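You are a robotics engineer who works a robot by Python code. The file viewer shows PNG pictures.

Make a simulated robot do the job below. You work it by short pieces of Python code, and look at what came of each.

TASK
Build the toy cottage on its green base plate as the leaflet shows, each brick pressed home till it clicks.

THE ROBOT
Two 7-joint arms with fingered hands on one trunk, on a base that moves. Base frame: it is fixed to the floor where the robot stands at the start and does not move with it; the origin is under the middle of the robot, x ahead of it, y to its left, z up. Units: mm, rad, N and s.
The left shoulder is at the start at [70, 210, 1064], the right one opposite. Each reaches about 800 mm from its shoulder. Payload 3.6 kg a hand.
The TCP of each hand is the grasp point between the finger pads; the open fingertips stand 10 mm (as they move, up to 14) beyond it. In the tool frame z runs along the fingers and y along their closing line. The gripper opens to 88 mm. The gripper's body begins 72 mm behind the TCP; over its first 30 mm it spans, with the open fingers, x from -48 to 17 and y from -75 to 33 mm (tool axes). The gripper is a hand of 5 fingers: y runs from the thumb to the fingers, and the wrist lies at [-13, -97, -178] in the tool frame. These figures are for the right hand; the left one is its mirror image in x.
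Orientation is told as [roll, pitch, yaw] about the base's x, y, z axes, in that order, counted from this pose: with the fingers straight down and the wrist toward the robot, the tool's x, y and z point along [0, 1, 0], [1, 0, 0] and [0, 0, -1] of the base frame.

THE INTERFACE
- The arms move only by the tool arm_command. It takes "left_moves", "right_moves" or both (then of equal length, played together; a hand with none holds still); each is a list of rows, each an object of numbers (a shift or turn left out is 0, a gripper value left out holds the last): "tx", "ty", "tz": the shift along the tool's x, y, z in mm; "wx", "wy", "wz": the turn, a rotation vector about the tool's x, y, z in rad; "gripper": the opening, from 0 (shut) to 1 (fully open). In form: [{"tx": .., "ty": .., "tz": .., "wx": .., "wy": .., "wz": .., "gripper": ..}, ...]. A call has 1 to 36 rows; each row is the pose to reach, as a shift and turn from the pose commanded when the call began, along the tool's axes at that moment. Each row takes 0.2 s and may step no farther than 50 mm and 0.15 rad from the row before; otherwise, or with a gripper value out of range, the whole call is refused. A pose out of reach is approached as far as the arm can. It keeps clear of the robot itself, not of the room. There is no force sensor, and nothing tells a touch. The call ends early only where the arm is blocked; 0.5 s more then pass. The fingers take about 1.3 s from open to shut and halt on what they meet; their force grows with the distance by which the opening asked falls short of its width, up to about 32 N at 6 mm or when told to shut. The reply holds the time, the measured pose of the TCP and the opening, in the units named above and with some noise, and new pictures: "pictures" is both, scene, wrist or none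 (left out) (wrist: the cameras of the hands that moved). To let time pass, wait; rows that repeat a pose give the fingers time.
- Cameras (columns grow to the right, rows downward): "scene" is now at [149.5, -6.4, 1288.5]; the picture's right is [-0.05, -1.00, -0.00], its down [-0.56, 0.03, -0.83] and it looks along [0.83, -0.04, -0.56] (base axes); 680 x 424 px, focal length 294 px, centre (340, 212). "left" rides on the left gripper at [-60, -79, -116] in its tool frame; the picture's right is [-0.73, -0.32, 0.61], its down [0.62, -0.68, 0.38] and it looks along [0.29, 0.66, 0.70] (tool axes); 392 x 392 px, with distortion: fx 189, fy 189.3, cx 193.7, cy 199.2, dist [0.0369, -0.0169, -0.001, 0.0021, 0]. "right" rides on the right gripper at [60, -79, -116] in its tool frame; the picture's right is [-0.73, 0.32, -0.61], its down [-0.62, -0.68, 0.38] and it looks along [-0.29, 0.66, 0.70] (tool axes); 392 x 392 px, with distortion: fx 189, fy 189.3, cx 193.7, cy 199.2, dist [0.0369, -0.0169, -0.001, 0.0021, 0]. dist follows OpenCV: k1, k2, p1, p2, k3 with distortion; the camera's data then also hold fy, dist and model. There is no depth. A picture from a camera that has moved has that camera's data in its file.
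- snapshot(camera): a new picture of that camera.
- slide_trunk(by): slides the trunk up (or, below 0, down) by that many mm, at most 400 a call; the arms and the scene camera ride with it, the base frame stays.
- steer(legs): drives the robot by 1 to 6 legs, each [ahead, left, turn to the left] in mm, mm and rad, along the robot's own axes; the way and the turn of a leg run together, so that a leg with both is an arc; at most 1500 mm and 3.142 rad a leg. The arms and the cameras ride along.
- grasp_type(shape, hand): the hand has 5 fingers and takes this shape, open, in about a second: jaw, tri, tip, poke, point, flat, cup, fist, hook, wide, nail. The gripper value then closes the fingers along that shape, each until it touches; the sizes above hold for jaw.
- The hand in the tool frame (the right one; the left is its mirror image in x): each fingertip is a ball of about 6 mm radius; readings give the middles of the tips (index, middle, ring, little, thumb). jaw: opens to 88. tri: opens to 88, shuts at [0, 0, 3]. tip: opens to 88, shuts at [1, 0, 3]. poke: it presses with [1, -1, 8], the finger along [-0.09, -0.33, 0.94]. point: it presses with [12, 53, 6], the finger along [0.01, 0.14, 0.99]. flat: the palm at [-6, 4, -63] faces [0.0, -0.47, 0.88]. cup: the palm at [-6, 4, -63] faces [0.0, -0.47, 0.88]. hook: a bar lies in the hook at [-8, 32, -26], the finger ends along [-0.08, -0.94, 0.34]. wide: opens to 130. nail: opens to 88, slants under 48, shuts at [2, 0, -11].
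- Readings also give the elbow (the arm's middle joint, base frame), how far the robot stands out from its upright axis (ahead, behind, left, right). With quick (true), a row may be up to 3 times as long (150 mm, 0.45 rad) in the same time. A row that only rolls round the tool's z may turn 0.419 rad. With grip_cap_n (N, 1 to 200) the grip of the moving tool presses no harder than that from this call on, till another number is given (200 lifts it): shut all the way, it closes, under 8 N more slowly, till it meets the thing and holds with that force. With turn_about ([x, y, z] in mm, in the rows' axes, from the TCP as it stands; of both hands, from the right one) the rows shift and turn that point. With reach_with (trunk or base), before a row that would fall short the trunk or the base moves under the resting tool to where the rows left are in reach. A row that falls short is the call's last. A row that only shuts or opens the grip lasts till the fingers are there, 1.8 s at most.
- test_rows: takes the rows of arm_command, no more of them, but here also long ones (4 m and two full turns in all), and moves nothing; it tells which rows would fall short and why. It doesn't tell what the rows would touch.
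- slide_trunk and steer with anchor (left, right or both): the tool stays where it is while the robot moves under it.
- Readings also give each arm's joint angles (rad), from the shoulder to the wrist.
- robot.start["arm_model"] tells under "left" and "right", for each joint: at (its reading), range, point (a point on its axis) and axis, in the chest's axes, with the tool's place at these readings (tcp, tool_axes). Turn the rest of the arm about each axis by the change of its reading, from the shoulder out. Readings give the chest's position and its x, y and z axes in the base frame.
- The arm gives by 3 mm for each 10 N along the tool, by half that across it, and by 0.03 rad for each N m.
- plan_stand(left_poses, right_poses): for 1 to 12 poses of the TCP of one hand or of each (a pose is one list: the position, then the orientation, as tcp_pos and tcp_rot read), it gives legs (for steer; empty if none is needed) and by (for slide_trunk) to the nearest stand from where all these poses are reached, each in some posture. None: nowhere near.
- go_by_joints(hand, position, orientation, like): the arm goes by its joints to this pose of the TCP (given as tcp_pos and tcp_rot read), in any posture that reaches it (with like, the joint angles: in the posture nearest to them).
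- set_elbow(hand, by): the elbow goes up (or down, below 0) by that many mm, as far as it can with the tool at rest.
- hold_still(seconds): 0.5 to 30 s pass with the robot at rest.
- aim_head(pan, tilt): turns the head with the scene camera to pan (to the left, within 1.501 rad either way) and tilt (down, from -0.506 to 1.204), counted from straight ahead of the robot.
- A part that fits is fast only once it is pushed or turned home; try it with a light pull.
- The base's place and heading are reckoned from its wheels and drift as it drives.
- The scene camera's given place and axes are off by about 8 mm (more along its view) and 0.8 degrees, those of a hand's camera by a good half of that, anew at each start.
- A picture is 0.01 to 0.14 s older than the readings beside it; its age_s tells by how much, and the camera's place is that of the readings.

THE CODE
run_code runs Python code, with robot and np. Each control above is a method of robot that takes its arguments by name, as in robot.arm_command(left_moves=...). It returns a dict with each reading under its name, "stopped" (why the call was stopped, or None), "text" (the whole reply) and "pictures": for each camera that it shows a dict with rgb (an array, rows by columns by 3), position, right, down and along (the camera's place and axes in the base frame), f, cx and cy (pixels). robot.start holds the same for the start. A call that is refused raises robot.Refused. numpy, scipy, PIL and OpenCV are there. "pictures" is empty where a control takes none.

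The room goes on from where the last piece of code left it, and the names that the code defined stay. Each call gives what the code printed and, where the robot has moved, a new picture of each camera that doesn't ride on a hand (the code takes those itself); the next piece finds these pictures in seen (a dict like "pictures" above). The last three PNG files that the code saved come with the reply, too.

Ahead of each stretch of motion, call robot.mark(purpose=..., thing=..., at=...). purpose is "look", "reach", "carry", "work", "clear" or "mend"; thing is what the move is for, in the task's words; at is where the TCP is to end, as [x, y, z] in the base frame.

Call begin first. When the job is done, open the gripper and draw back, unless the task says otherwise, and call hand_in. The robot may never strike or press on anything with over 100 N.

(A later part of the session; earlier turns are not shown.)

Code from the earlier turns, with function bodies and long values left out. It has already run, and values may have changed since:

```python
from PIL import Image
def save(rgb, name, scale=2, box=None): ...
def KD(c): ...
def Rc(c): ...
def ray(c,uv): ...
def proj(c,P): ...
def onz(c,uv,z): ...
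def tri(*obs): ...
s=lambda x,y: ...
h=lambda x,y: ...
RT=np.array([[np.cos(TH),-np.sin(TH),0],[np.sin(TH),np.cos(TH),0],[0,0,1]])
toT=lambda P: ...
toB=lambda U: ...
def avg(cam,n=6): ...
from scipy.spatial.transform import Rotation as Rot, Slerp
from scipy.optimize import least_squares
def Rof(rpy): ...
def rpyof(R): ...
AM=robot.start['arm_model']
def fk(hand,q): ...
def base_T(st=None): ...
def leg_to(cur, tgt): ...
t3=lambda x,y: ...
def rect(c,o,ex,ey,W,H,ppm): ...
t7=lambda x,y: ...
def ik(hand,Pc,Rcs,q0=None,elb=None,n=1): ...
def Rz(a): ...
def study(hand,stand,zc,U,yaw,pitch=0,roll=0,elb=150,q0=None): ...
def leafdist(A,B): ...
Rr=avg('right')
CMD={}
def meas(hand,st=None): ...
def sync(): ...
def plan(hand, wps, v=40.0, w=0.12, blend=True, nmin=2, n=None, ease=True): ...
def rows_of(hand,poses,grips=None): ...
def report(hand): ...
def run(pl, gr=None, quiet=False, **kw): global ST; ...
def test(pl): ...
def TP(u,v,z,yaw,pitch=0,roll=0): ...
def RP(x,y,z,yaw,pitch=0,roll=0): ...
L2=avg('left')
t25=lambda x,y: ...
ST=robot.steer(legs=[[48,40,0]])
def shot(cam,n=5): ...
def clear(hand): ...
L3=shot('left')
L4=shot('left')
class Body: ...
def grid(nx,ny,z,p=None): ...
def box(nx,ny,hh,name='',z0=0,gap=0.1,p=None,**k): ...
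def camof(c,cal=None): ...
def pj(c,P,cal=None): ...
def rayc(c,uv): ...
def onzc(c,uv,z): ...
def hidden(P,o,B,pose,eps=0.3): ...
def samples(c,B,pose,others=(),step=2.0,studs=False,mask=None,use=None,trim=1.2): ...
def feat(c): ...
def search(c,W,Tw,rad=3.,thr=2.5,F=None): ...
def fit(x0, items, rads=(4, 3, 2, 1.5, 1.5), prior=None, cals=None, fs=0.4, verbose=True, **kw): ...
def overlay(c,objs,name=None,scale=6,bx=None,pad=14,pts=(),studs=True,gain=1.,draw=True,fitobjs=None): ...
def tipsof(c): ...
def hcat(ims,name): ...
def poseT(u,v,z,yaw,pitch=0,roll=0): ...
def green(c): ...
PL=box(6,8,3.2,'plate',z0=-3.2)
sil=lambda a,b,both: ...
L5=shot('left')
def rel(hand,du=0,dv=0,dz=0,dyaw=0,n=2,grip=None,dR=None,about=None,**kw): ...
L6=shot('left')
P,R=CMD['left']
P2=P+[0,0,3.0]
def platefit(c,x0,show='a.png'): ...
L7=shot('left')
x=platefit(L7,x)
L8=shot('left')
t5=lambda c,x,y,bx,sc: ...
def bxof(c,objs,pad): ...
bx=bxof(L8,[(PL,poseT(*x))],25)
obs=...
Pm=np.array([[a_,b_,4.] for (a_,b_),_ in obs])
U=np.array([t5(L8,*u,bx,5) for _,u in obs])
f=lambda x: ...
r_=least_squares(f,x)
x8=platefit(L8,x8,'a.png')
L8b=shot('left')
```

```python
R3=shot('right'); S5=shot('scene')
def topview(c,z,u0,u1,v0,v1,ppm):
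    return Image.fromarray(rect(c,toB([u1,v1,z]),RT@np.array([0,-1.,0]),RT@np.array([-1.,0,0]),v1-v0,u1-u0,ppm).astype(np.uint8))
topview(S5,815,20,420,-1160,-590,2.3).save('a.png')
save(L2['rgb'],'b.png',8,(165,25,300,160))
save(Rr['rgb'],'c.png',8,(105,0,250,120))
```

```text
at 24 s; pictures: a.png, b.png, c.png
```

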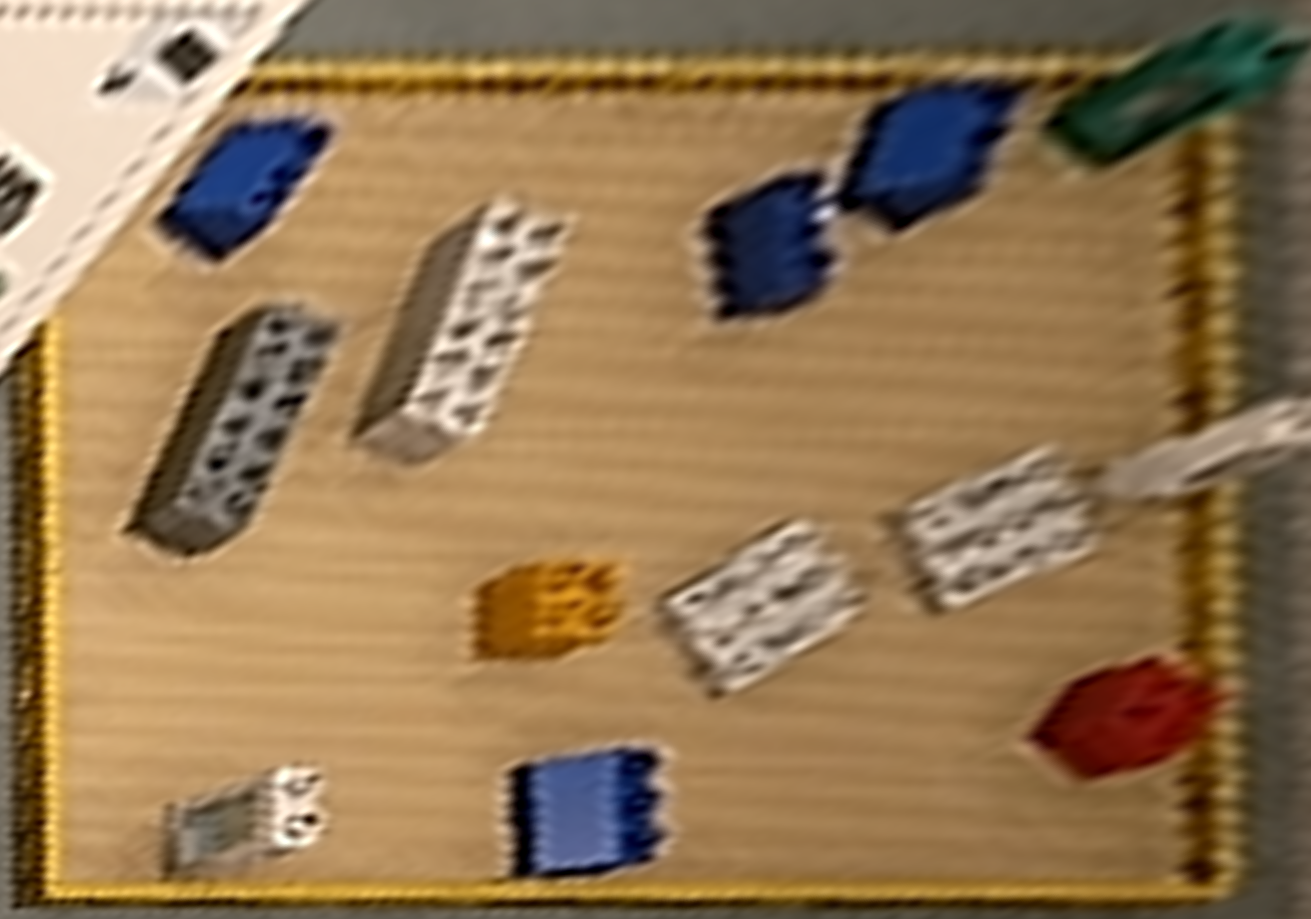

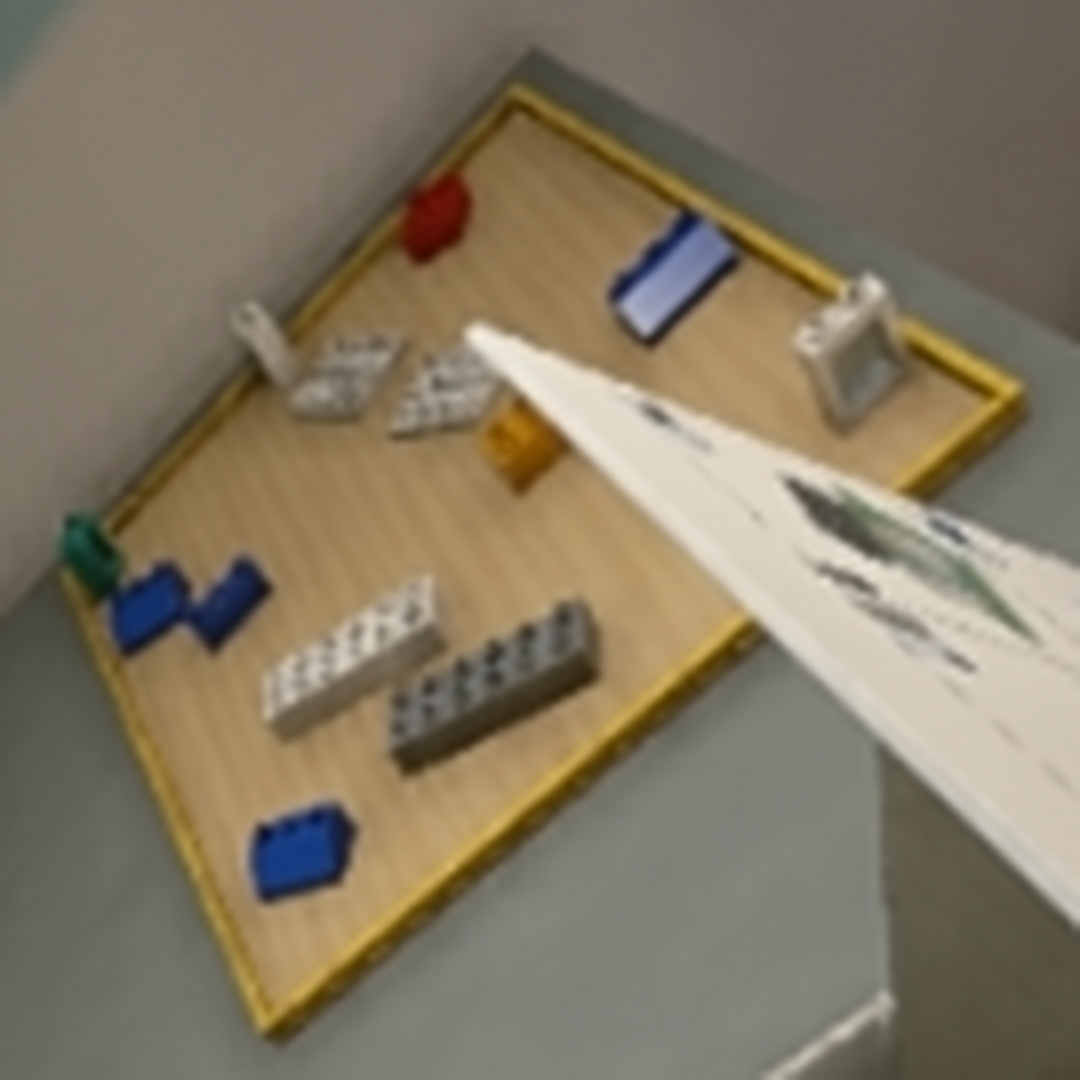

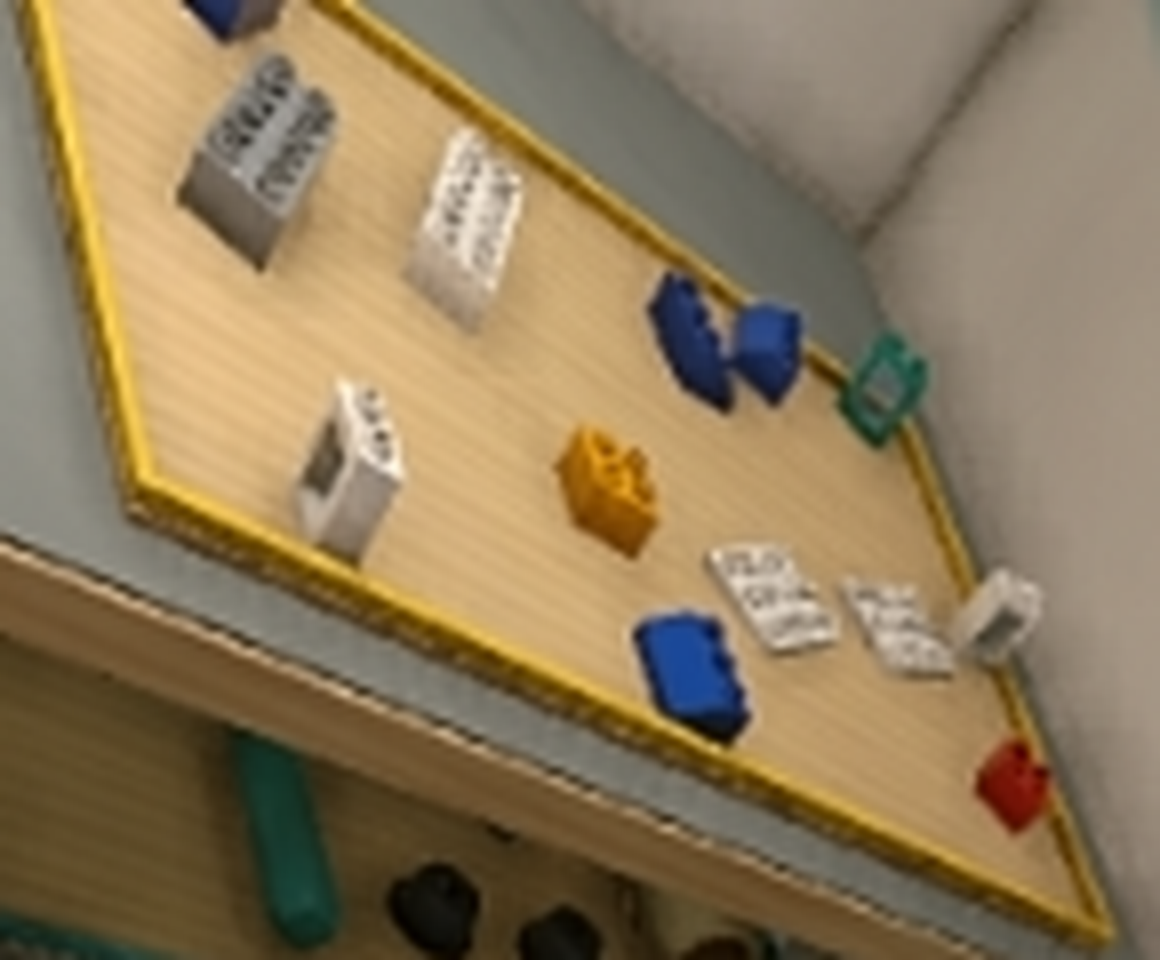

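```python
# tool pose from the camera's own pose (less noisy than the TCP reading)
def setmount(hand,views):
    ps=[(c['position']-c['tool'][0])@c['tool'][1] for c in views]; rs=Rot.from_matrix([c['tool'][1].T@Rc(c) for c in views]).mean().as_matrix()
    MOUNT[hand]=(np.mean(ps,0),rs); print(hand,'mount',np.mean(ps,0),np.std(ps,0))
MOUNT={}
setmount('left',[L2,L3,L4,L5,L6,L7,L8])
def toolof(c):
    p,r_=MOUNT[c['hand']]; R=Rc(c)@r_.T; return np.array(c['position'])-R@p,R
def inhand(c,pose):
    P,R=toolof(c); return (pose[0]-P)@R,R.T@pose[1]
def outhand(c,rp):
    P,R=toolof(c); return P+R@rp[0],R@rp[1]
def xof(pose):
    e=Rot.from_matrix(RT.T@pose[1]).as_euler('xyz',degrees=True); return np.r_[toT(pose[0]),e[2],e[1],e[0]]
for c in (L3,L4,L5,L6,L7,L8): print(toT(toolof(c)[0]),toT(c['tool'][0]))
rp=inhand(L8,poseT(*x8)); print(rp[0])
run({'left':plan('left',[TP(400,-131.5,842,-82.3)],v=14)})
L9=shot('left'); print(toT(toolof(L9)[0])); x9=platefit(L9,xof(outhand(L9,rp))); print(inhand(L9,poseT(*x9))[0]); clear('left')
```

```text
left mount [ -59.13  -78.84 -116.3 ] [0.77 0.9  0.56]
[ 351.58 -129.55  958.08] [ 350.86 -128.91  958.1 ]
[ 352.75 -131.39  855.45] [ 352.58 -133.62  854.6 ]
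[ 350.96 -130.29  821.43] [ 351.3  -129.61  822.2 ]
[ 351.13 -133.17  815.72] [ 351.92 -132.57  815.5 ]
[ 351.47 -133.    816.2 ] [ 352.21 -132.99  816.1 ]
[ 353.44 -131.61  822.12] [ 352.46 -131.43  821.7 ]
[-0.77 -1.3  13.79]
left T [ 398.6  -132.52  841.4 ] rpy [ -0.17   0.   -82.12] meas-cmd [-1.4  -1.02 -0.6 ] [-0.02  0.17  0.18] open 32.5 elbowT [ 217.  184. 1105.] q [ 1.35  0.67 -1.66  0.88  1.99 -0.73 -0.68] stopped None
[ 398.87 -132.15  841.47]
edges n/median/inl [(140, 0.15, 0.91)]
plate [ 398.34 -135.34  826.21    2.41    1.35    1.26]
tips on plate [[-3.5, -13.3, 13.3], [13.3, -22.6, 11.8], [25.1, -15.8, 16.1], [38.1, -15.7, 25.9], [-4.3, 25.5, 12.1]]
[-0.93  3.13 15.25]
fk err [-1.27  1.25  1.14] elbow [ 219.  184. 1103.] wrist [ 398.  -33. 1020.] forearm-leaflet 120 upper 184
at 26 s; pictures: scene, a.png
```

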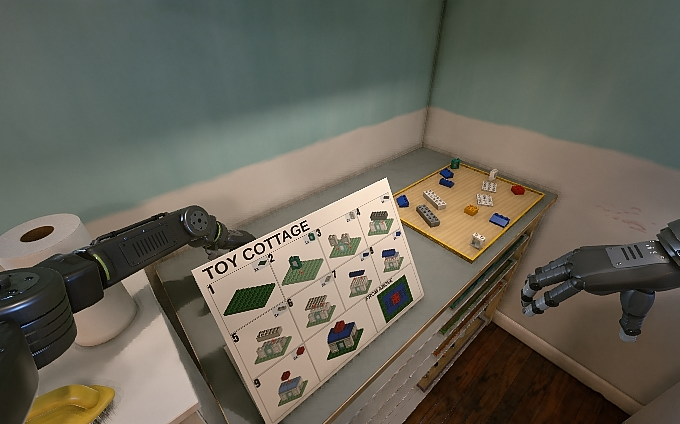

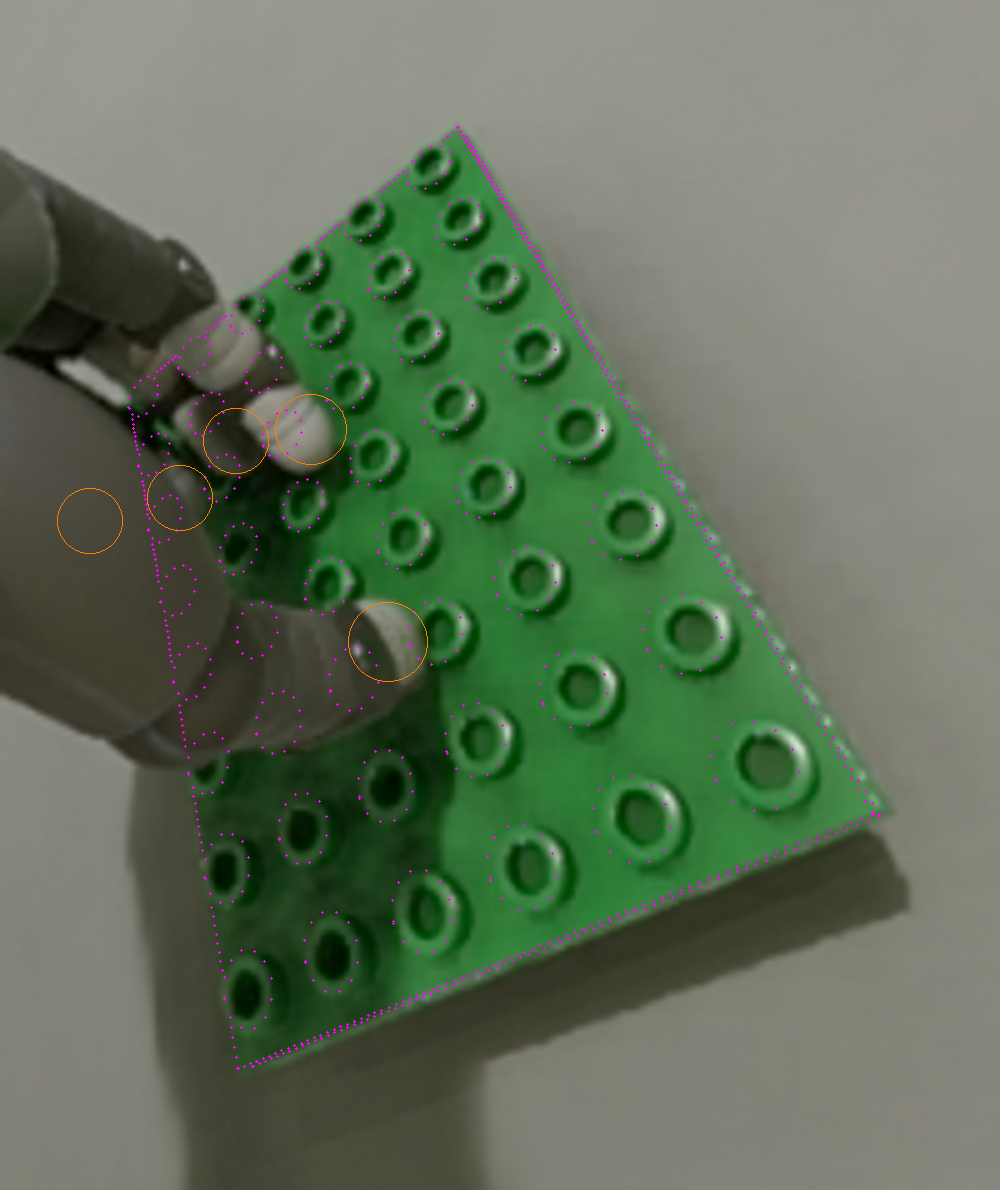

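```python
def elbow_range(hand,stand,zc,U,yaw,pitch=0,roll=0,q0=None):
    c=np.array([stand[0],stand[1],zc]); H=Rz(np.radians(stand[2])); Pc=H.T@(np.array(U)-c); Rcs=H.T@Rof(np.radians([roll,pitch,yaw]))
    m=AM[hand]; lo=np.array([r[0] for r in m['range']])+0.03; hi=np.array([r[1] for r in m['range']])-0.03
    q=np.clip(np.array(ST[hand+'_joint angles'] if q0 is None else q0),lo+1e-3,hi-1e-3); out=[]
    for mode in ('near','up'):
        qq=q.copy()
        def f(x):
            p,R,pts=fk(hand,x); e=[*(p-Pc),*(300*Rot.from_matrix(R@Rcs.T).as_rotvec())]
            return np.r_[e,(0.3*(x-qq) if mode=='near' else [0.004*(pts[3][2]-300)])]
        r_=least_squares(f,qq,bounds=(lo,hi),max_nfev=200); W=fk(hand,r_.x)[2]@H.T+c
        out.append((np.linalg.norm(r_.fun[:6]),W,r_.x))
    return out
def ldinf(A,B):
    A=A.copy();B=B.copy();A[1]=B[1]=-200; return leafdist(A,B)
for hdg,cu in((-44,-300),(-65,-290)):
  for dv in (-270,-170,-70):
    for zc in (1240,1300):
      for u in (350,385):
        o=elbow_range('left',(cu,-131-dv,hdg),zc,(u,-131,816),-82)
        print(hdg,dv,zc,u,*['| e%.0f elb %s fore %.0f up %.0f q5 %.2f'%(e,W[3].round(),ldinf(W[3],W[5]),ldinf(W[1],W[3]),q[4]) for e,W,q in o])
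```

```text
-44 -270 1240 350 | e0 elb [ 166.  157. 1120.] fore 22 up 74 q5 2.06 | e0 elb [ 171.  137. 1152.] fore 40 up 99 q5 2.83
-44 -270 1240 385 | e10 elb [ 141.  104. 1115.] fore 15 up 89 q5 2.12 | e10 elb [ 141.  104. 1115.] fore 15 up 89 q5 2.11
-44 -270 1300 350 | e11 elb [ 123.  104. 1145.] fore 19 up 122 q5 2.13 | e11 elb [ 123.  104. 1145.] fore 19 up 122 q5 2.11
-44 -270 1300 385 | e34 elb [ 129.  109. 1150.] fore 29 up 121 q5 2.19 | e34 elb [ 129.  109. 1150.] fore 29 up 121 q5 2.14
-44 -170 1240 350 | e0 elb [ 186.  162. 1139.] fore 40 up 81 q5 2.04 | e0 elb [ 199.  129. 1185.] fore 66 up 124 q5 2.83
-44 -170 1240 385 | e0 elb [ 182.  133. 1125.] fore 36 up 70 q5 2.14 | e0 elb [ 192.  111. 1162.] fore 62 up 101 q5 2.83
-44 -170 1300 350 | e0 elb [ 167.  131. 1153.] fore 39 up 102 q5 2.14 | e0 elb [ 180.  110. 1185.] fore 57 up 127 q5 2.83
-44 -170 1300 385 | e2 elb [ 145.   53. 1143.] fore 34 up 105 q5 2.26 | e2 elb [ 145.   53. 1143.] fore 34 up 105 q5 2.26
-44 -70 1240 350 | e0 elb [ 176.  140. 1154.] fore 43 up 99 q5 2.17 | e0 elb [ 194.  110. 1196.] fore 67 up 136 q5 2.83
-44 -70 1240 385 | e0 elb [ 178.  115. 1140.] fore 44 up 85 q5 2.24 | e0 elb [ 194.   92. 1178.] fore 71 up 117 q5 2.83
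-44 -70 1300 350 | e0 elb [ 166.  114. 1168.] fore 45 up 116 q5 2.25 | e0 elb [ 183.   93. 1199.] fore 64 up 140 q5 2.83
-44 -70 1300 385 | e0 elb [ 165.   77. 1154.] fore 47 up 103 q5 2.30 | e0 elb [ 178.   64. 1178.] fore 64 up 121 q5 2.83
-65 -270 1240 350 | e0 elb [ 230.  171. 1166.] fore 74 up 106 q5 2.09 | e0 elb [ 235.  141. 1200.] fore 87 up 139 q5 2.83
-65 -270 1240 385 | e0 elb [ 225.  157. 1150.] fore 72 up 89 q5 2.23 | e0 elb [ 231.  132. 1180.] fore 90 up 120 q5 2.83
-65 -270 1300 350 | e0 elb [ 212.  150. 1176.] fore 69 up 114 q5 2.24 | e0 elb [ 219.  130. 1200.] fore 80 up 138 q5 2.83
-65 -270 1300 385 | e0 elb [ 201.  125. 1158.] fore 64 up 97 q5 2.33 | e0 elb [ 208.  111. 1178.] fore 77 up 116 q5 2.83
-65 -170 1240 350 | e0 elb [ 225.  142. 1193.] fore 80 up 131 q5 2.42 | e0 elb [ 231.  126. 1209.] fore 87 up 148 q5 2.83
-65 -170 1240 385 | e0 elb [ 226.  129. 1179.] fore 87 up 118 q5 2.53 | e0 elb [ 231.  115. 1194.] fore 96 up 134 q5 2.83
-65 -170 1300 350 | e0 elb [ 216.  126. 1200.] fore 78 up 138 q5 2.52 | e0 elb [ 222.  115. 1212.] fore 84 up 150 q5 2.83
-65 -170 1300 385 | e0 elb [ 213.  108. 1185.] fore 83 up 123 q5 2.56 | e0 elb [ 219.   98. 1197.] fore 91 up 135 q5 2.83
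-65 -70 1240 350 | e3 elb [ 207.  100. 1215.] fore 79 up 153 q5 2.83 | e3 elb [ 207.  100. 1215.] fore 79 up 153 q5 2.83
-65 -70 1240 385 | e0 elb [ 211.   86. 1198.] fore 87 up 136 q5 2.83 | e0 elb [ 211.   86. 1198.] fore 87 up 136 q5 2.83
-65 -70 1300 350 | e0 elb [ 201.   87. 1216.] fore 76 up 154 q5 2.83 | e0 elb [ 201.   87. 1216.] fore 76 up 154 q5 2.83
-65 -70 1300 385 | e0 elb [ 205.   67. 1203.] fore 86 up 141 q5 2.83 | e0 elb [ 205.   67. 1203.] fore 86 up 141 q5 2.83
at 26 s; pictures: none, as the robot has not moved
```

```python
b=base_T(); st_=(b[0],b[1],np.degrees(b[2]))
for U in ((385,-160,820),(385,-175,820),(375,-180,820)):
    e,W,q=elbow_range('left',st_,1164,U,-82)[0]; print(U,'%.1f'%e,W[3].round(),'fore %.0f'%leafdist(W[3],W[5]))
for hdg,cu,cv in ((65,-300,-330),(65,-300,-390),(50,-310,-330),(75,-290,-390)):
    for zc in (1220,1270):
        o=elbow_range('right',(cu,cv,hdg),zc,(385,-170,816),92,q0=[1.35,0.74,-1.79,1.13,1.88,-0.56,-0.46])
        print(hdg,cv,zc,*['| e%.0f elb %s fore %.0f up %.0f q %s'%(e,W[3].round(),leafdist(W[3],W[5]),leafdist(W[1],W[3]),q) for e,W,q in o])
```

```text
(385, -160, 820) 0.0 [ 209.  154. 1090.] fore 93
(385, -175, 820) 0.0 [ 202.  134. 1086.] fore 78
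(375, -180, 820) 0.0 [ 204.  138. 1089.] fore 76
65 -330 1220 | e0 elb [ 215. -416. 1164.] fore 77 up 102 q [ 0.9   1.36 -1.57  1.1   2.62 -0.62 -1.43] | e0 elb [ 220. -405. 1177.] fore 87 up 116 q [ 1.22  1.35 -2.01  1.1   2.83 -0.59 -1.55]
65 -330 1270 | e0 elb [ 207. -396. 1171.] fore 77 up 109 q [ 0.66  1.22 -1.33  0.9   2.63 -0.66 -1.54] | e0 elb [ 212. -388. 1181.] fore 85 up 119 q [ 0.83  1.23 -1.62  0.9   2.83 -0.63 -1.63]
65 -390 1220 | e0 elb [ 216. -437. 1144.] fore 66 up 83 q [ 0.93  1.22 -1.49  0.99  2.43 -0.65 -1.26] | e0 elb [ 222. -418. 1169.] fore 84 up 107 q [ 1.28  1.2  -2.06  0.99  2.83 -0.59 -1.46]
65 -390 1270 | e0 elb [ 203. -412. 1152.] fore 65 up 91 q [ 0.77  1.07 -1.32  0.77  2.46 -0.69 -1.4 ] | e0 elb [ 210. -399. 1171.] fore 78 up 109 q [ 0.98  1.08 -1.77  0.77  2.83 -0.64 -1.56]
50 -330 1220 | e0 elb [ 185. -419. 1119.] fore 36 up 63 q [ 1.04  0.92 -1.46  0.79  2.26 -0.81 -1.29] | e0 elb [ 194. -400. 1152.] fore 61 up 92 q [ 1.31  0.89 -2.09  0.79  2.83 -0.71 -1.5 ]
50 -330 1270 | e0 elb [ 167. -375. 1133.] fore 38 up 84 q [ 0.95  0.74 -1.35  0.46  2.31 -0.88 -1.5 ] | e0 elb [ 173. -367. 1147.] fore 49 up 94 q [ 1.08  0.73 -1.88  0.46  2.83 -0.82 -1.61]
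75 -390 1220 | e0 elb [ 233. -416. 1181.] fore 95 up 121 q [ 0.84  1.48 -1.63  1.14  2.83 -0.54 -1.51] | e0 elb [ 233. -416. 1181.] fore 95 up 121 q [ 0.84  1.48 -1.63  1.14  2.83 -0.54 -1.51]
75 -390 1270 | e0 elb [ 225. -401. 1185.] fore 93 up 124 q [ 0.48  1.33 -1.26  0.96  2.83 -0.57 -1.59] | e0 elb [ 225. -401. 1185.] fore 93 up 124 q [ 0.48  1.33 -1.26  0.96  2.83 -0.57 -1.59]
at 26 s; pictures: none, as the robot has not moved
```

```python
R3=shot('right'); S5=shot('scene')
g=np.clip(255*(R3['rgb']/255)**0.55,0,255); save(g,'a.png',5,(0,100,200,330))
print('leg',toT(onzc(R3,h(140,412),0)),'shelf low',toT(onzc(R3,[h(150,420),h(260,610)],80)))
for z in (150,250): print(z,toT(onzc(R3,[h(88,327),h(108,348),h(115,376),h(100,416)],z)))
print('top corner',toT(onzc(R3,h(203,197),800)),toT(onzc(S5,(300,420),800)))
print('leaf top',toT(tri((R3,h(456,65)),(S5,(191,269)))[0]), toT(tri((S5,(387,178)),(L2,t25(559,167)))[0]))
```

```text
leg [47.5  48.71  0.  ] shelf low [[  36.     -3.52   80.  ]
 [  38.59 -579.05   80.  ]]
150 [[  0.81 248.94 150.  ]
 [ 15.6  185.   150.  ]
 [ -2.07 110.63 150.  ]
 [-69.69  26.89 150.  ]]
250 [[-26.7  196.57 250.  ]
 [-13.34 138.8  250.  ]
 [-29.3   71.61 250.  ]
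 [-90.39  -4.05 250.  ]]
top corner [  9.18  55.63 800.  ] [ 30.59 -45.88 800.  ]
leaf top [ 202.25    1.5  1069.86] [ 207.19 -430.76 1057.47]
at 26 s; pictures: a.png
```

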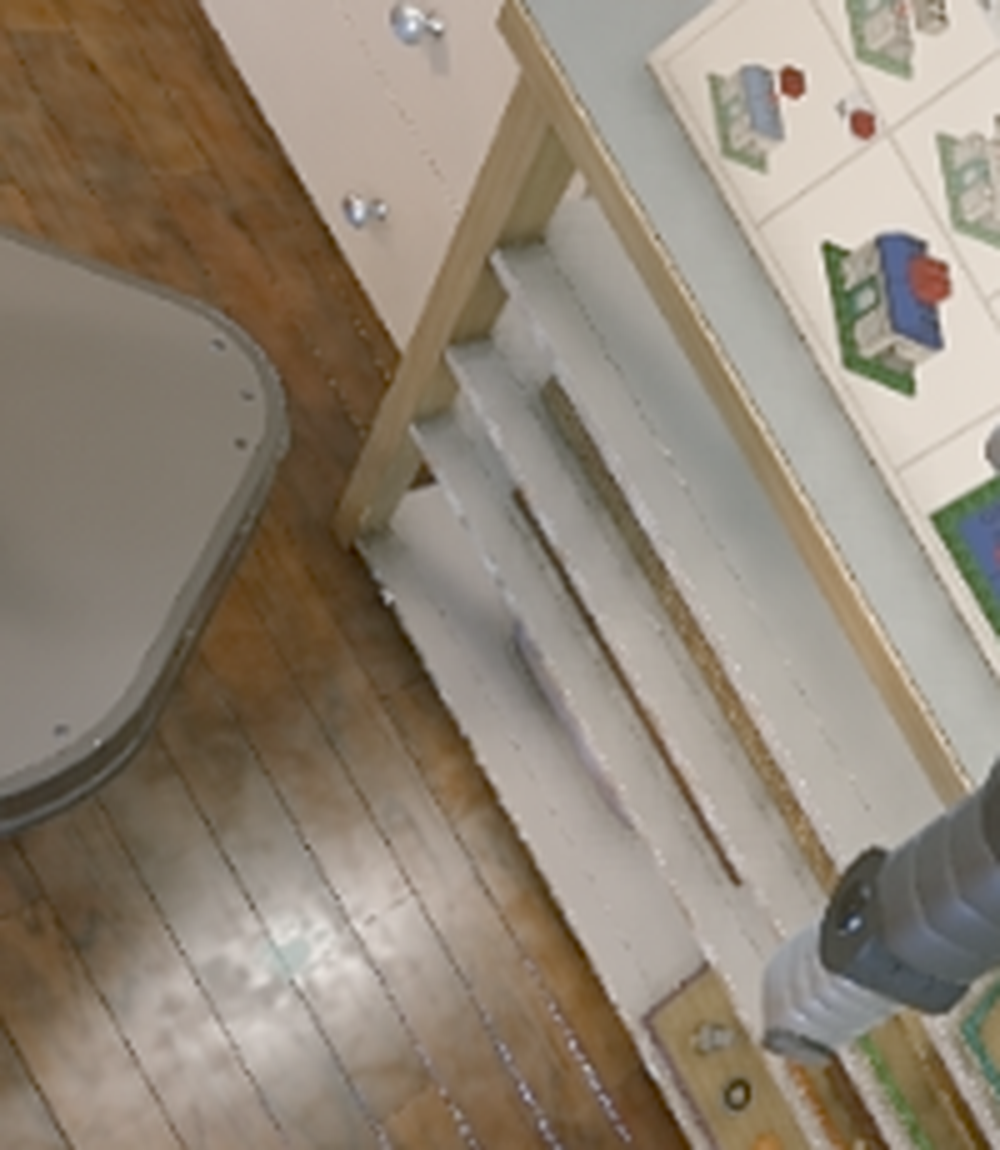

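```python
b=base_T(); leg=leg_to(b,[-287,45,np.radians(-66)]); print(leg)
ST=robot.steer(legs=[leg],anchor='left'); print(ST['stopped'],base_T()); sync(); report('left'); clear('left')
L10=shot('left'); x10=platefit(L10,xof(outhand(L10,inhand(L9,poseT(*x9))))); print(toT(toolof(L10)[0]),inhand(L10,poseT(*x10))[0])
```

```text
[66.58356463283079, -63.91424770177335, -0.3837177646907469]
None [-296.7    48.62   -1.15]
left T [ 396.56 -129.31  841.2 ] rpy [ -0.06   0.11 -82.35] meas-cmd [0. 0. 0.] [0. 0. 0.] open 32.0 elbowT [ 218.  166. 1149.] q [ 1.17  1.55 -1.64  1.38  2.19 -0.59 -0.85] stopped None
fk err [-1.09 -0.36  1.52] elbow [ 221.  166. 1149.] wrist [ 396.  -31. 1021.] forearm-leaflet 117 upper 175
edges n/median/inl [(142, 0.27, 0.91)]
plate [ 394.75 -131.83  826.26    0.85    6.58    0.42]
tips on plate [[-2.5, -16.5, 11.3], [13.1, -21.5, 12.1], [25.5, -15.8, 18.0], [37.5, -15.4, 29.1], [-3.6, 26.4, 12.9]]
[ 395.43 -129.66  840.96] [-0.95  2.09 14.7 ]
at 30 s; pictures: scene, a.png
```

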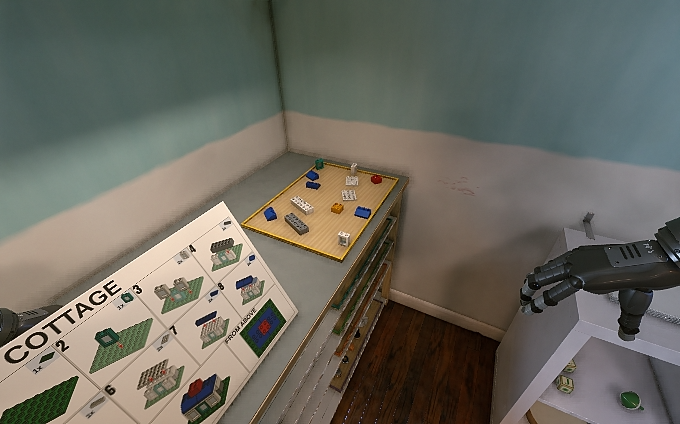

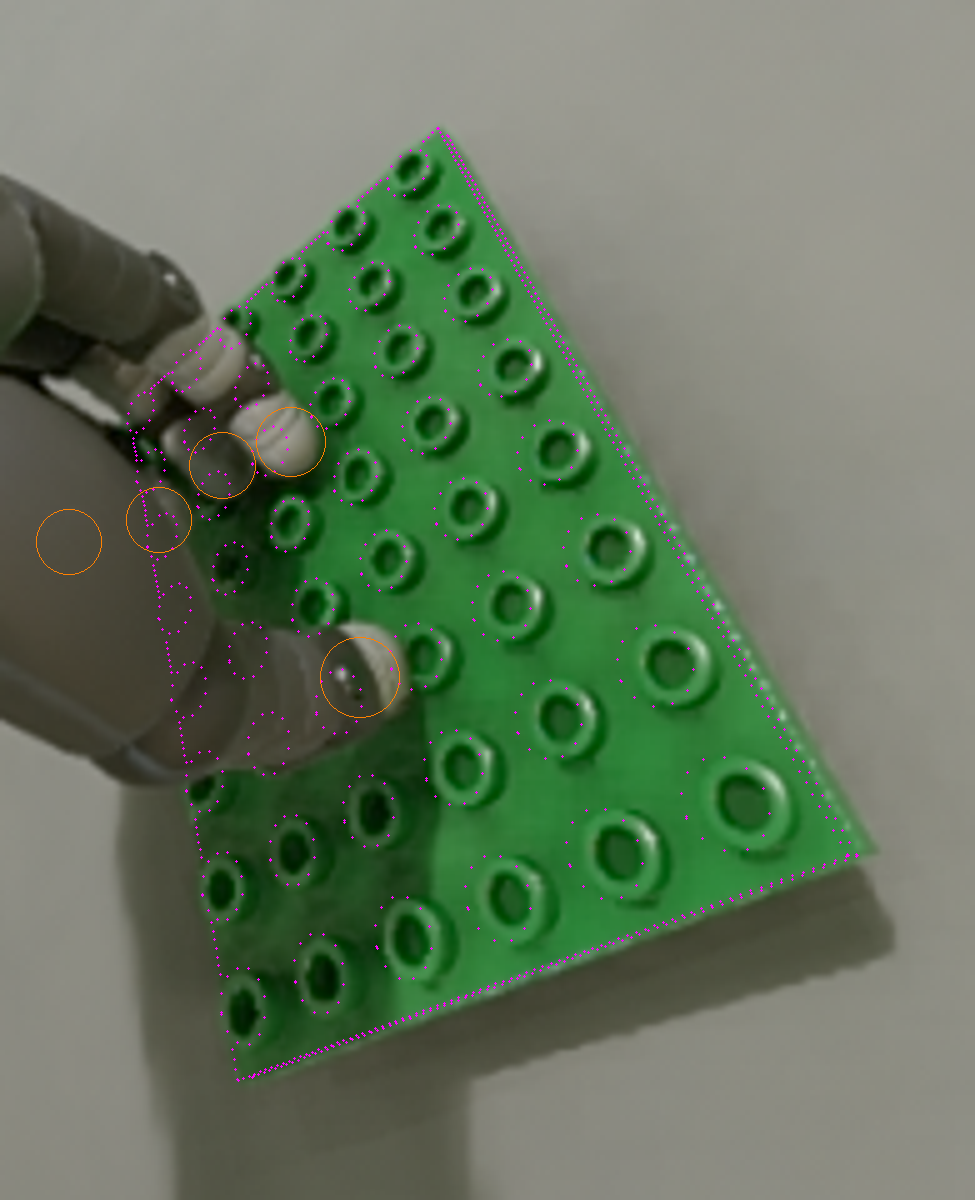

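```python
robot.mark(purpose='carry',thing='green base plate',at=toB([385,-505,820]).tolist())
ST=robot.slide_trunk(by=40); sync()
def armT(hand):
    p,R,pts=fk(hand,ST[hand+'_joint angles']); return toT(pts@np.array(ST['chest axes'])+np.array(ST['chest position']))
W=armT('left'); print(W.round(), ldinf(W[3],W[5]), ldinf(W[1],W[3]), ST['left_opening'])
assert ldinf(W[3],W[5])>98 and ST['left_opening']>30
b=base_T(); leg=leg_to(b,[b[0]+3,b[1]-372,b[2]]); print(leg)
ST=robot.steer(legs=[leg]); print(ST['stopped'],base_T()); sync(); report('left'); clear('left')
L11=shot('left'); save(L11['rgb'],'b.png',2.5)
x11=platefit(L11,xof(outhand(L11,inhand(L10,poseT(*x10))))); print(toT(toolof(L11)[0]),inhand(L11,poseT(*x11))[0])
```

```text
[[-132.   42. 1202.]
 [ -70.   70. 1202.]
 [  15.  107. 1202.]
 [ 222.  168. 1187.]
 [ 295.  115. 1147.]
 [ 397.  -29. 1059.]
 [ 401.  -62. 1015.]] 106.5998765593212 125.17764725524867 29.7
Traceback (most recent call last):
  File "code29", line 7, in <module>
    assert ldinf(W[3],W[5])>98 and ST['left_opening']>30
           ^^^^^^^^^^^^^^^^^^^^^^^^^^^^^^^^^^^^^^^^^^^^^
AssertionError
at 32 s; pictures: scene
```

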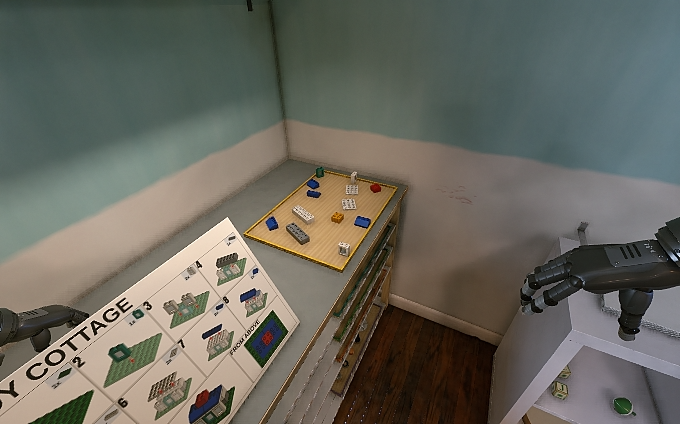

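```python
L11=shot('left'); save(L11['rgb'],'b.png',2.5); print(ST['left_fingertips'])
```

```text
[[-4.7, 21.9, 2.7], [8.7, 20.8, 2.9], [23.3, 23.0, -0.1], [36.3, 22.6, -9.6], [0.1, -20.6, 3.3]]
at 32 s; pictures: b.png
```

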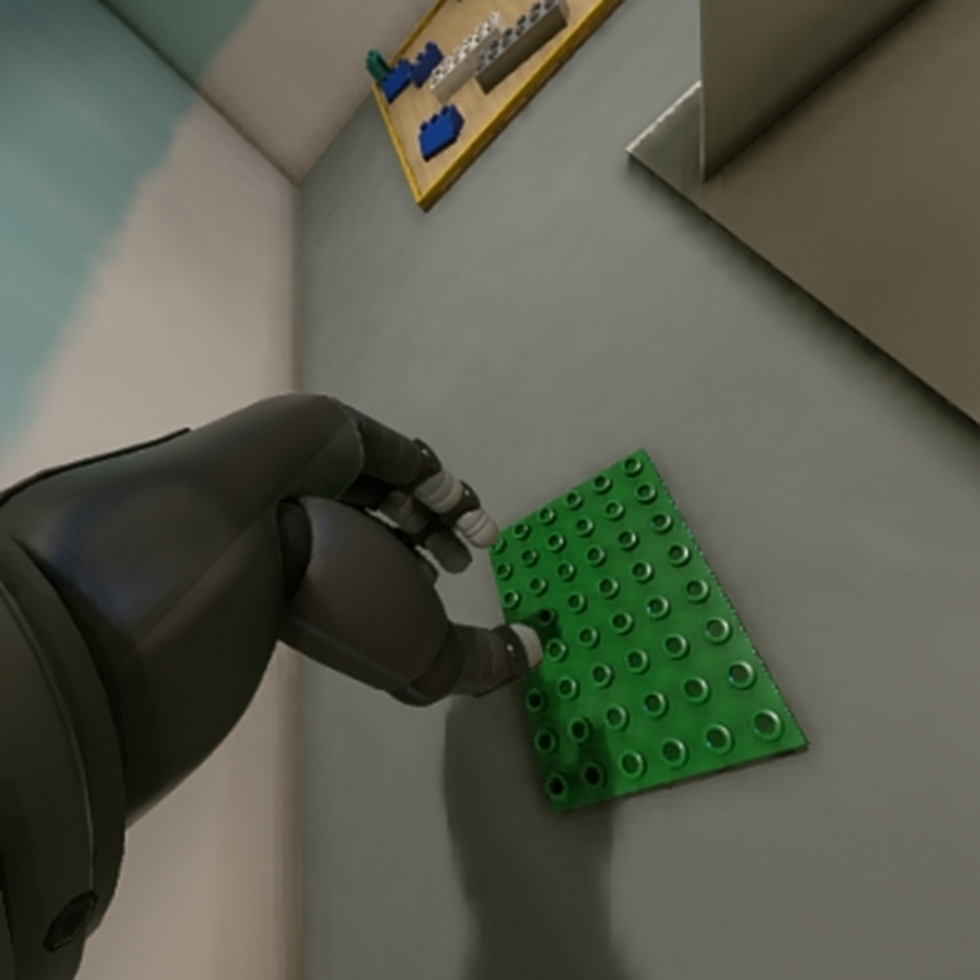

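```python
pc=toT(onzc(L11,[t25(485,542),t25(643,449),t25(808,745),t25(555,812)],804.5)); print(pc)
yaw0=np.degrees(np.arctan2(*(pc[3]-pc[2])[1::-1]))
x11=platefit(L11,[*(pc[1]+pc[3])[:2]/2,804.5,yaw0,0,0])
b=base_T(); st_=(b[0],b[1],np.degrees(b[2]))
for zc in (1204,1240):
  for e,W,q in elbow_range('left',st_,zc,(x11[0]+2,x11[1],816),x11[3]-86): print(zc,'%.1f'%e,W[3].round(),'fore %.0f'%ldinf(W[3],W[5]),q)
```

```text
[[ 437.49 -200.78  804.5 ]
 [ 341.75 -196.55  804.5 ]
 [ 347.02  -70.07  804.5 ]
 [ 439.97  -74.51  804.5 ]]
edges n/median/inl [(198, 0.18, 0.84)]
plate [ 392.   -135.75  804.16   -2.39    0.83    0.55]
tips on plate [[2.5, -15.0, 74.7], [15.5, -11.5, 74.6], [30.2, -11.1, 77.8], [42.8, -8.4, 87.4], [-0.2, 27.7, 73.7]]
1204 0.0 [ 223.  127. 1153.] fore 76 [ 0.97  1.37 -1.58  1.14  2.5  -0.58 -1.25]
1204 0.0 [ 228.  110. 1175.] fore 90 [ 1.45  1.34 -2.23  1.14  2.83 -0.53 -1.44]
1240 0.0 [ 220.  112. 1165.] fore 81 [ 0.82  1.29 -1.49  1.02  2.59 -0.58 -1.36]
1240 0.0 [ 225.  101. 1179.] fore 90 [ 1.08  1.28 -1.88  1.02  2.83 -0.55 -1.5 ]
at 32 s; pictures: a.png
```

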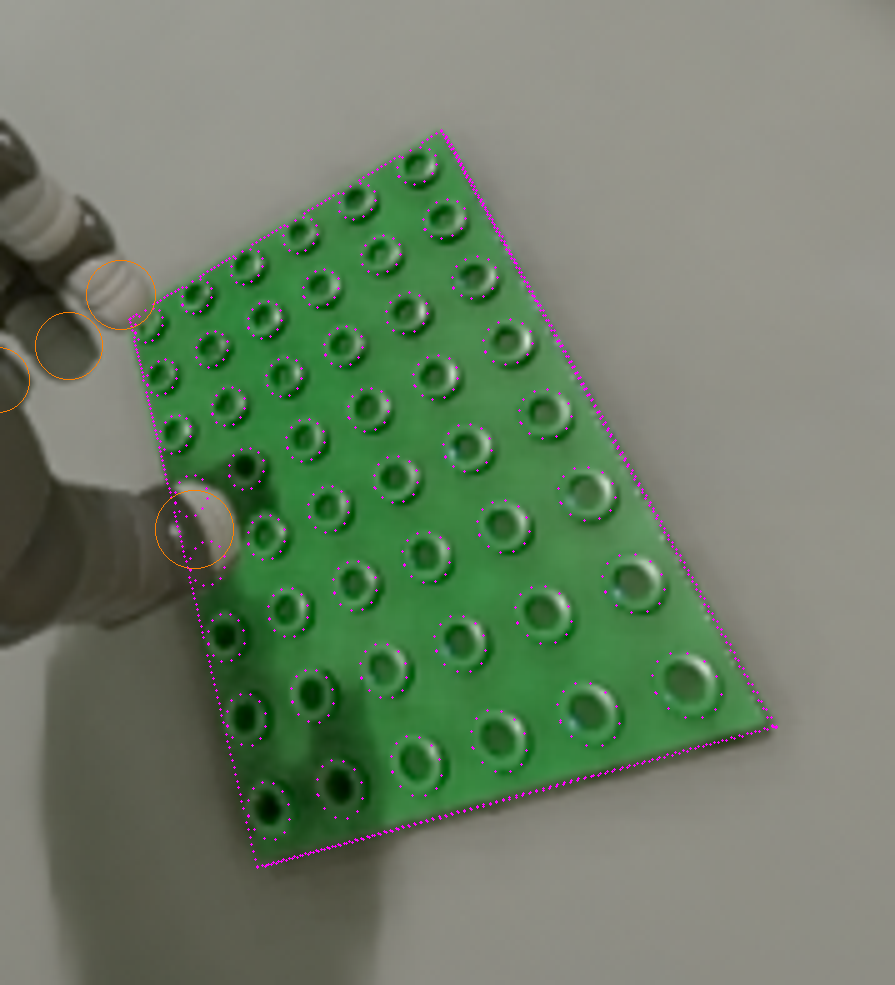

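```python
robot.mark(purpose='mend',thing='green base plate',at=toB([394,-144,814]).tolist())
ps=plan('left',[TP(394.5,-144,830,-87),TP(394.5,-144,814.5,-87)],v=18)
run({'left':ps},{'left':0.42},grip_cap_n=200)
W=armT('left'); print(W.round(), ldinf(W[3],W[5]), ldinf(W[1],W[3]), ST['left_opening'])
L12=shot('left'); print(toT(toolof(L12)[0])); x12=platefit(L12,x11)
```

```text
left T [ 394.41 -142.79  816.9 ] rpy [  0.06  -0.06 -87.22] meas-cmd [-0.09  1.21  2.4 ] [-0.05 -0.06 -0.22] open 35.7 elbowT [ 225.  126. 1159.] q [ 1.01  1.39 -1.64  1.18  2.49 -0.55 -1.2 ] stopped None
[[-134.   42. 1203.]
 [ -72.   69. 1203.]
 [  16.   93. 1194.]
 [ 227.  126. 1157.]
 [ 299.   82. 1107.]
 [ 401.  -44.  995.]
 [ 403.  -77.  951.]] 79.48517610502945 95.70396618891269 35.7
[ 395.64 -144.05  815.68]
edges n/median/inl [(145, 0.13, 0.94)]
plate [ 393.05 -135.67  803.82   -2.2     0.94    0.5 ]
tips on plate [[-1.7, -30.4, 9.5], [13.0, -30.5, 10.7], [26.4, -29.4, 14.1], [39.0, -28.9, 24.0], [-0.9, 16.8, 9.8]]
at 33 s; pictures: scene, a.png
```

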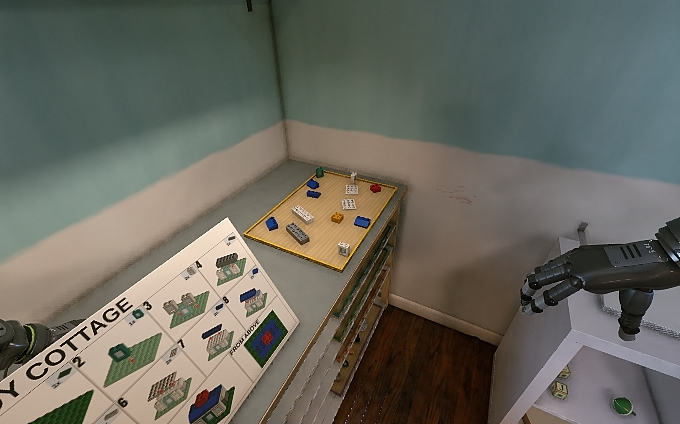

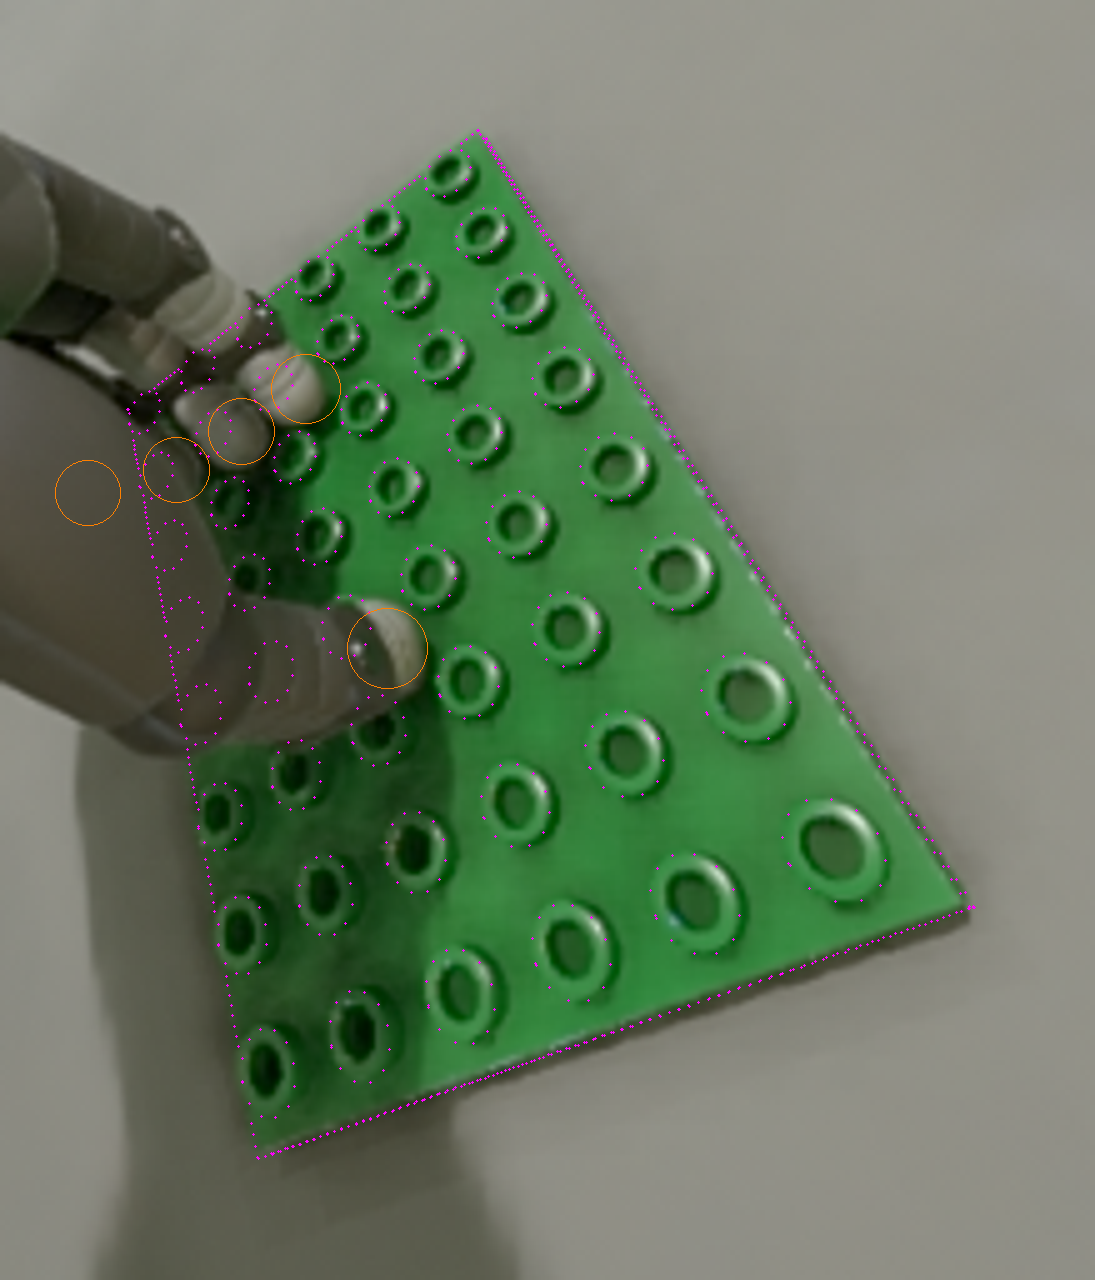

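```python
robot.mark(purpose='carry',thing='green base plate',at=toB([394,-510,815]).tolist())
ST=robot.set_elbow(hand='left',by=22); report('left')
W=armT('left'); print(W[3].round(), ldinf(W[3],W[5]), ldinf(W[1],W[3]))
b=base_T(); leg=leg_to(b,[b[0]+2,b[1]-130,b[2]]); print(leg)
ST=robot.steer(legs=[leg]); print(ST['stopped'],base_T()); report('left'); clear('left')
L13=shot('left'); print(toT(toolof(L13)[0])); x13=platefit(L13,xof(outhand(L13,inhand(L12,poseT(*x12)))))
```

```text
left T [ 393.74 -144.5   816.4 ] rpy [ -0.06  -0.06 -87.33] meas-cmd [-0.76 -0.5   1.9 ] [-0.06  0.05 -0.33] open 37.5 elbowT [ 232.  109. 1176.] q [ 1.48  1.35 -2.25  1.18  2.8  -0.49 -1.39] stopped None
[ 232.  110. 1177.] 92.34422692105868 115.93773848052628
[119.43520306778399, -51.37345879106449, 0.0]
None [-290.17  -81.74   -1.15]
left T [ 393.09 -276.55  817.1 ] rpy [  0.     0.06 -87.39] meas-cmd [  -1.41 -132.55    2.6 ] [ 0.06  0.   -0.39] open 35.1 elbowT [ 236.  -20. 1176.] q [ 1.48  1.35 -2.26  1.18  2.8  -0.49 -1.39] stopped None
fk err [-1.48  2.73 -0.89] elbow [ 234.  -20. 1176.] wrist [ 402. -176.  994.] forearm-leaflet 94 upper 116
[ 393.21 -275.41  815.88]
edges n/median/inl [(145, 0.08, 0.97)]
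plate [ 393.   -267.7   803.92   -3.45    0.34   -0.1 ]
tips on plate [[-2.2, -33.1, 10.4], [12.5, -32.1, 10.3], [25.9, -30.8, 13.5], [38.7, -30.3, 23.3], [-2.2, 15.3, 10.1]]
at 39 s; pictures: scene, a.png
```

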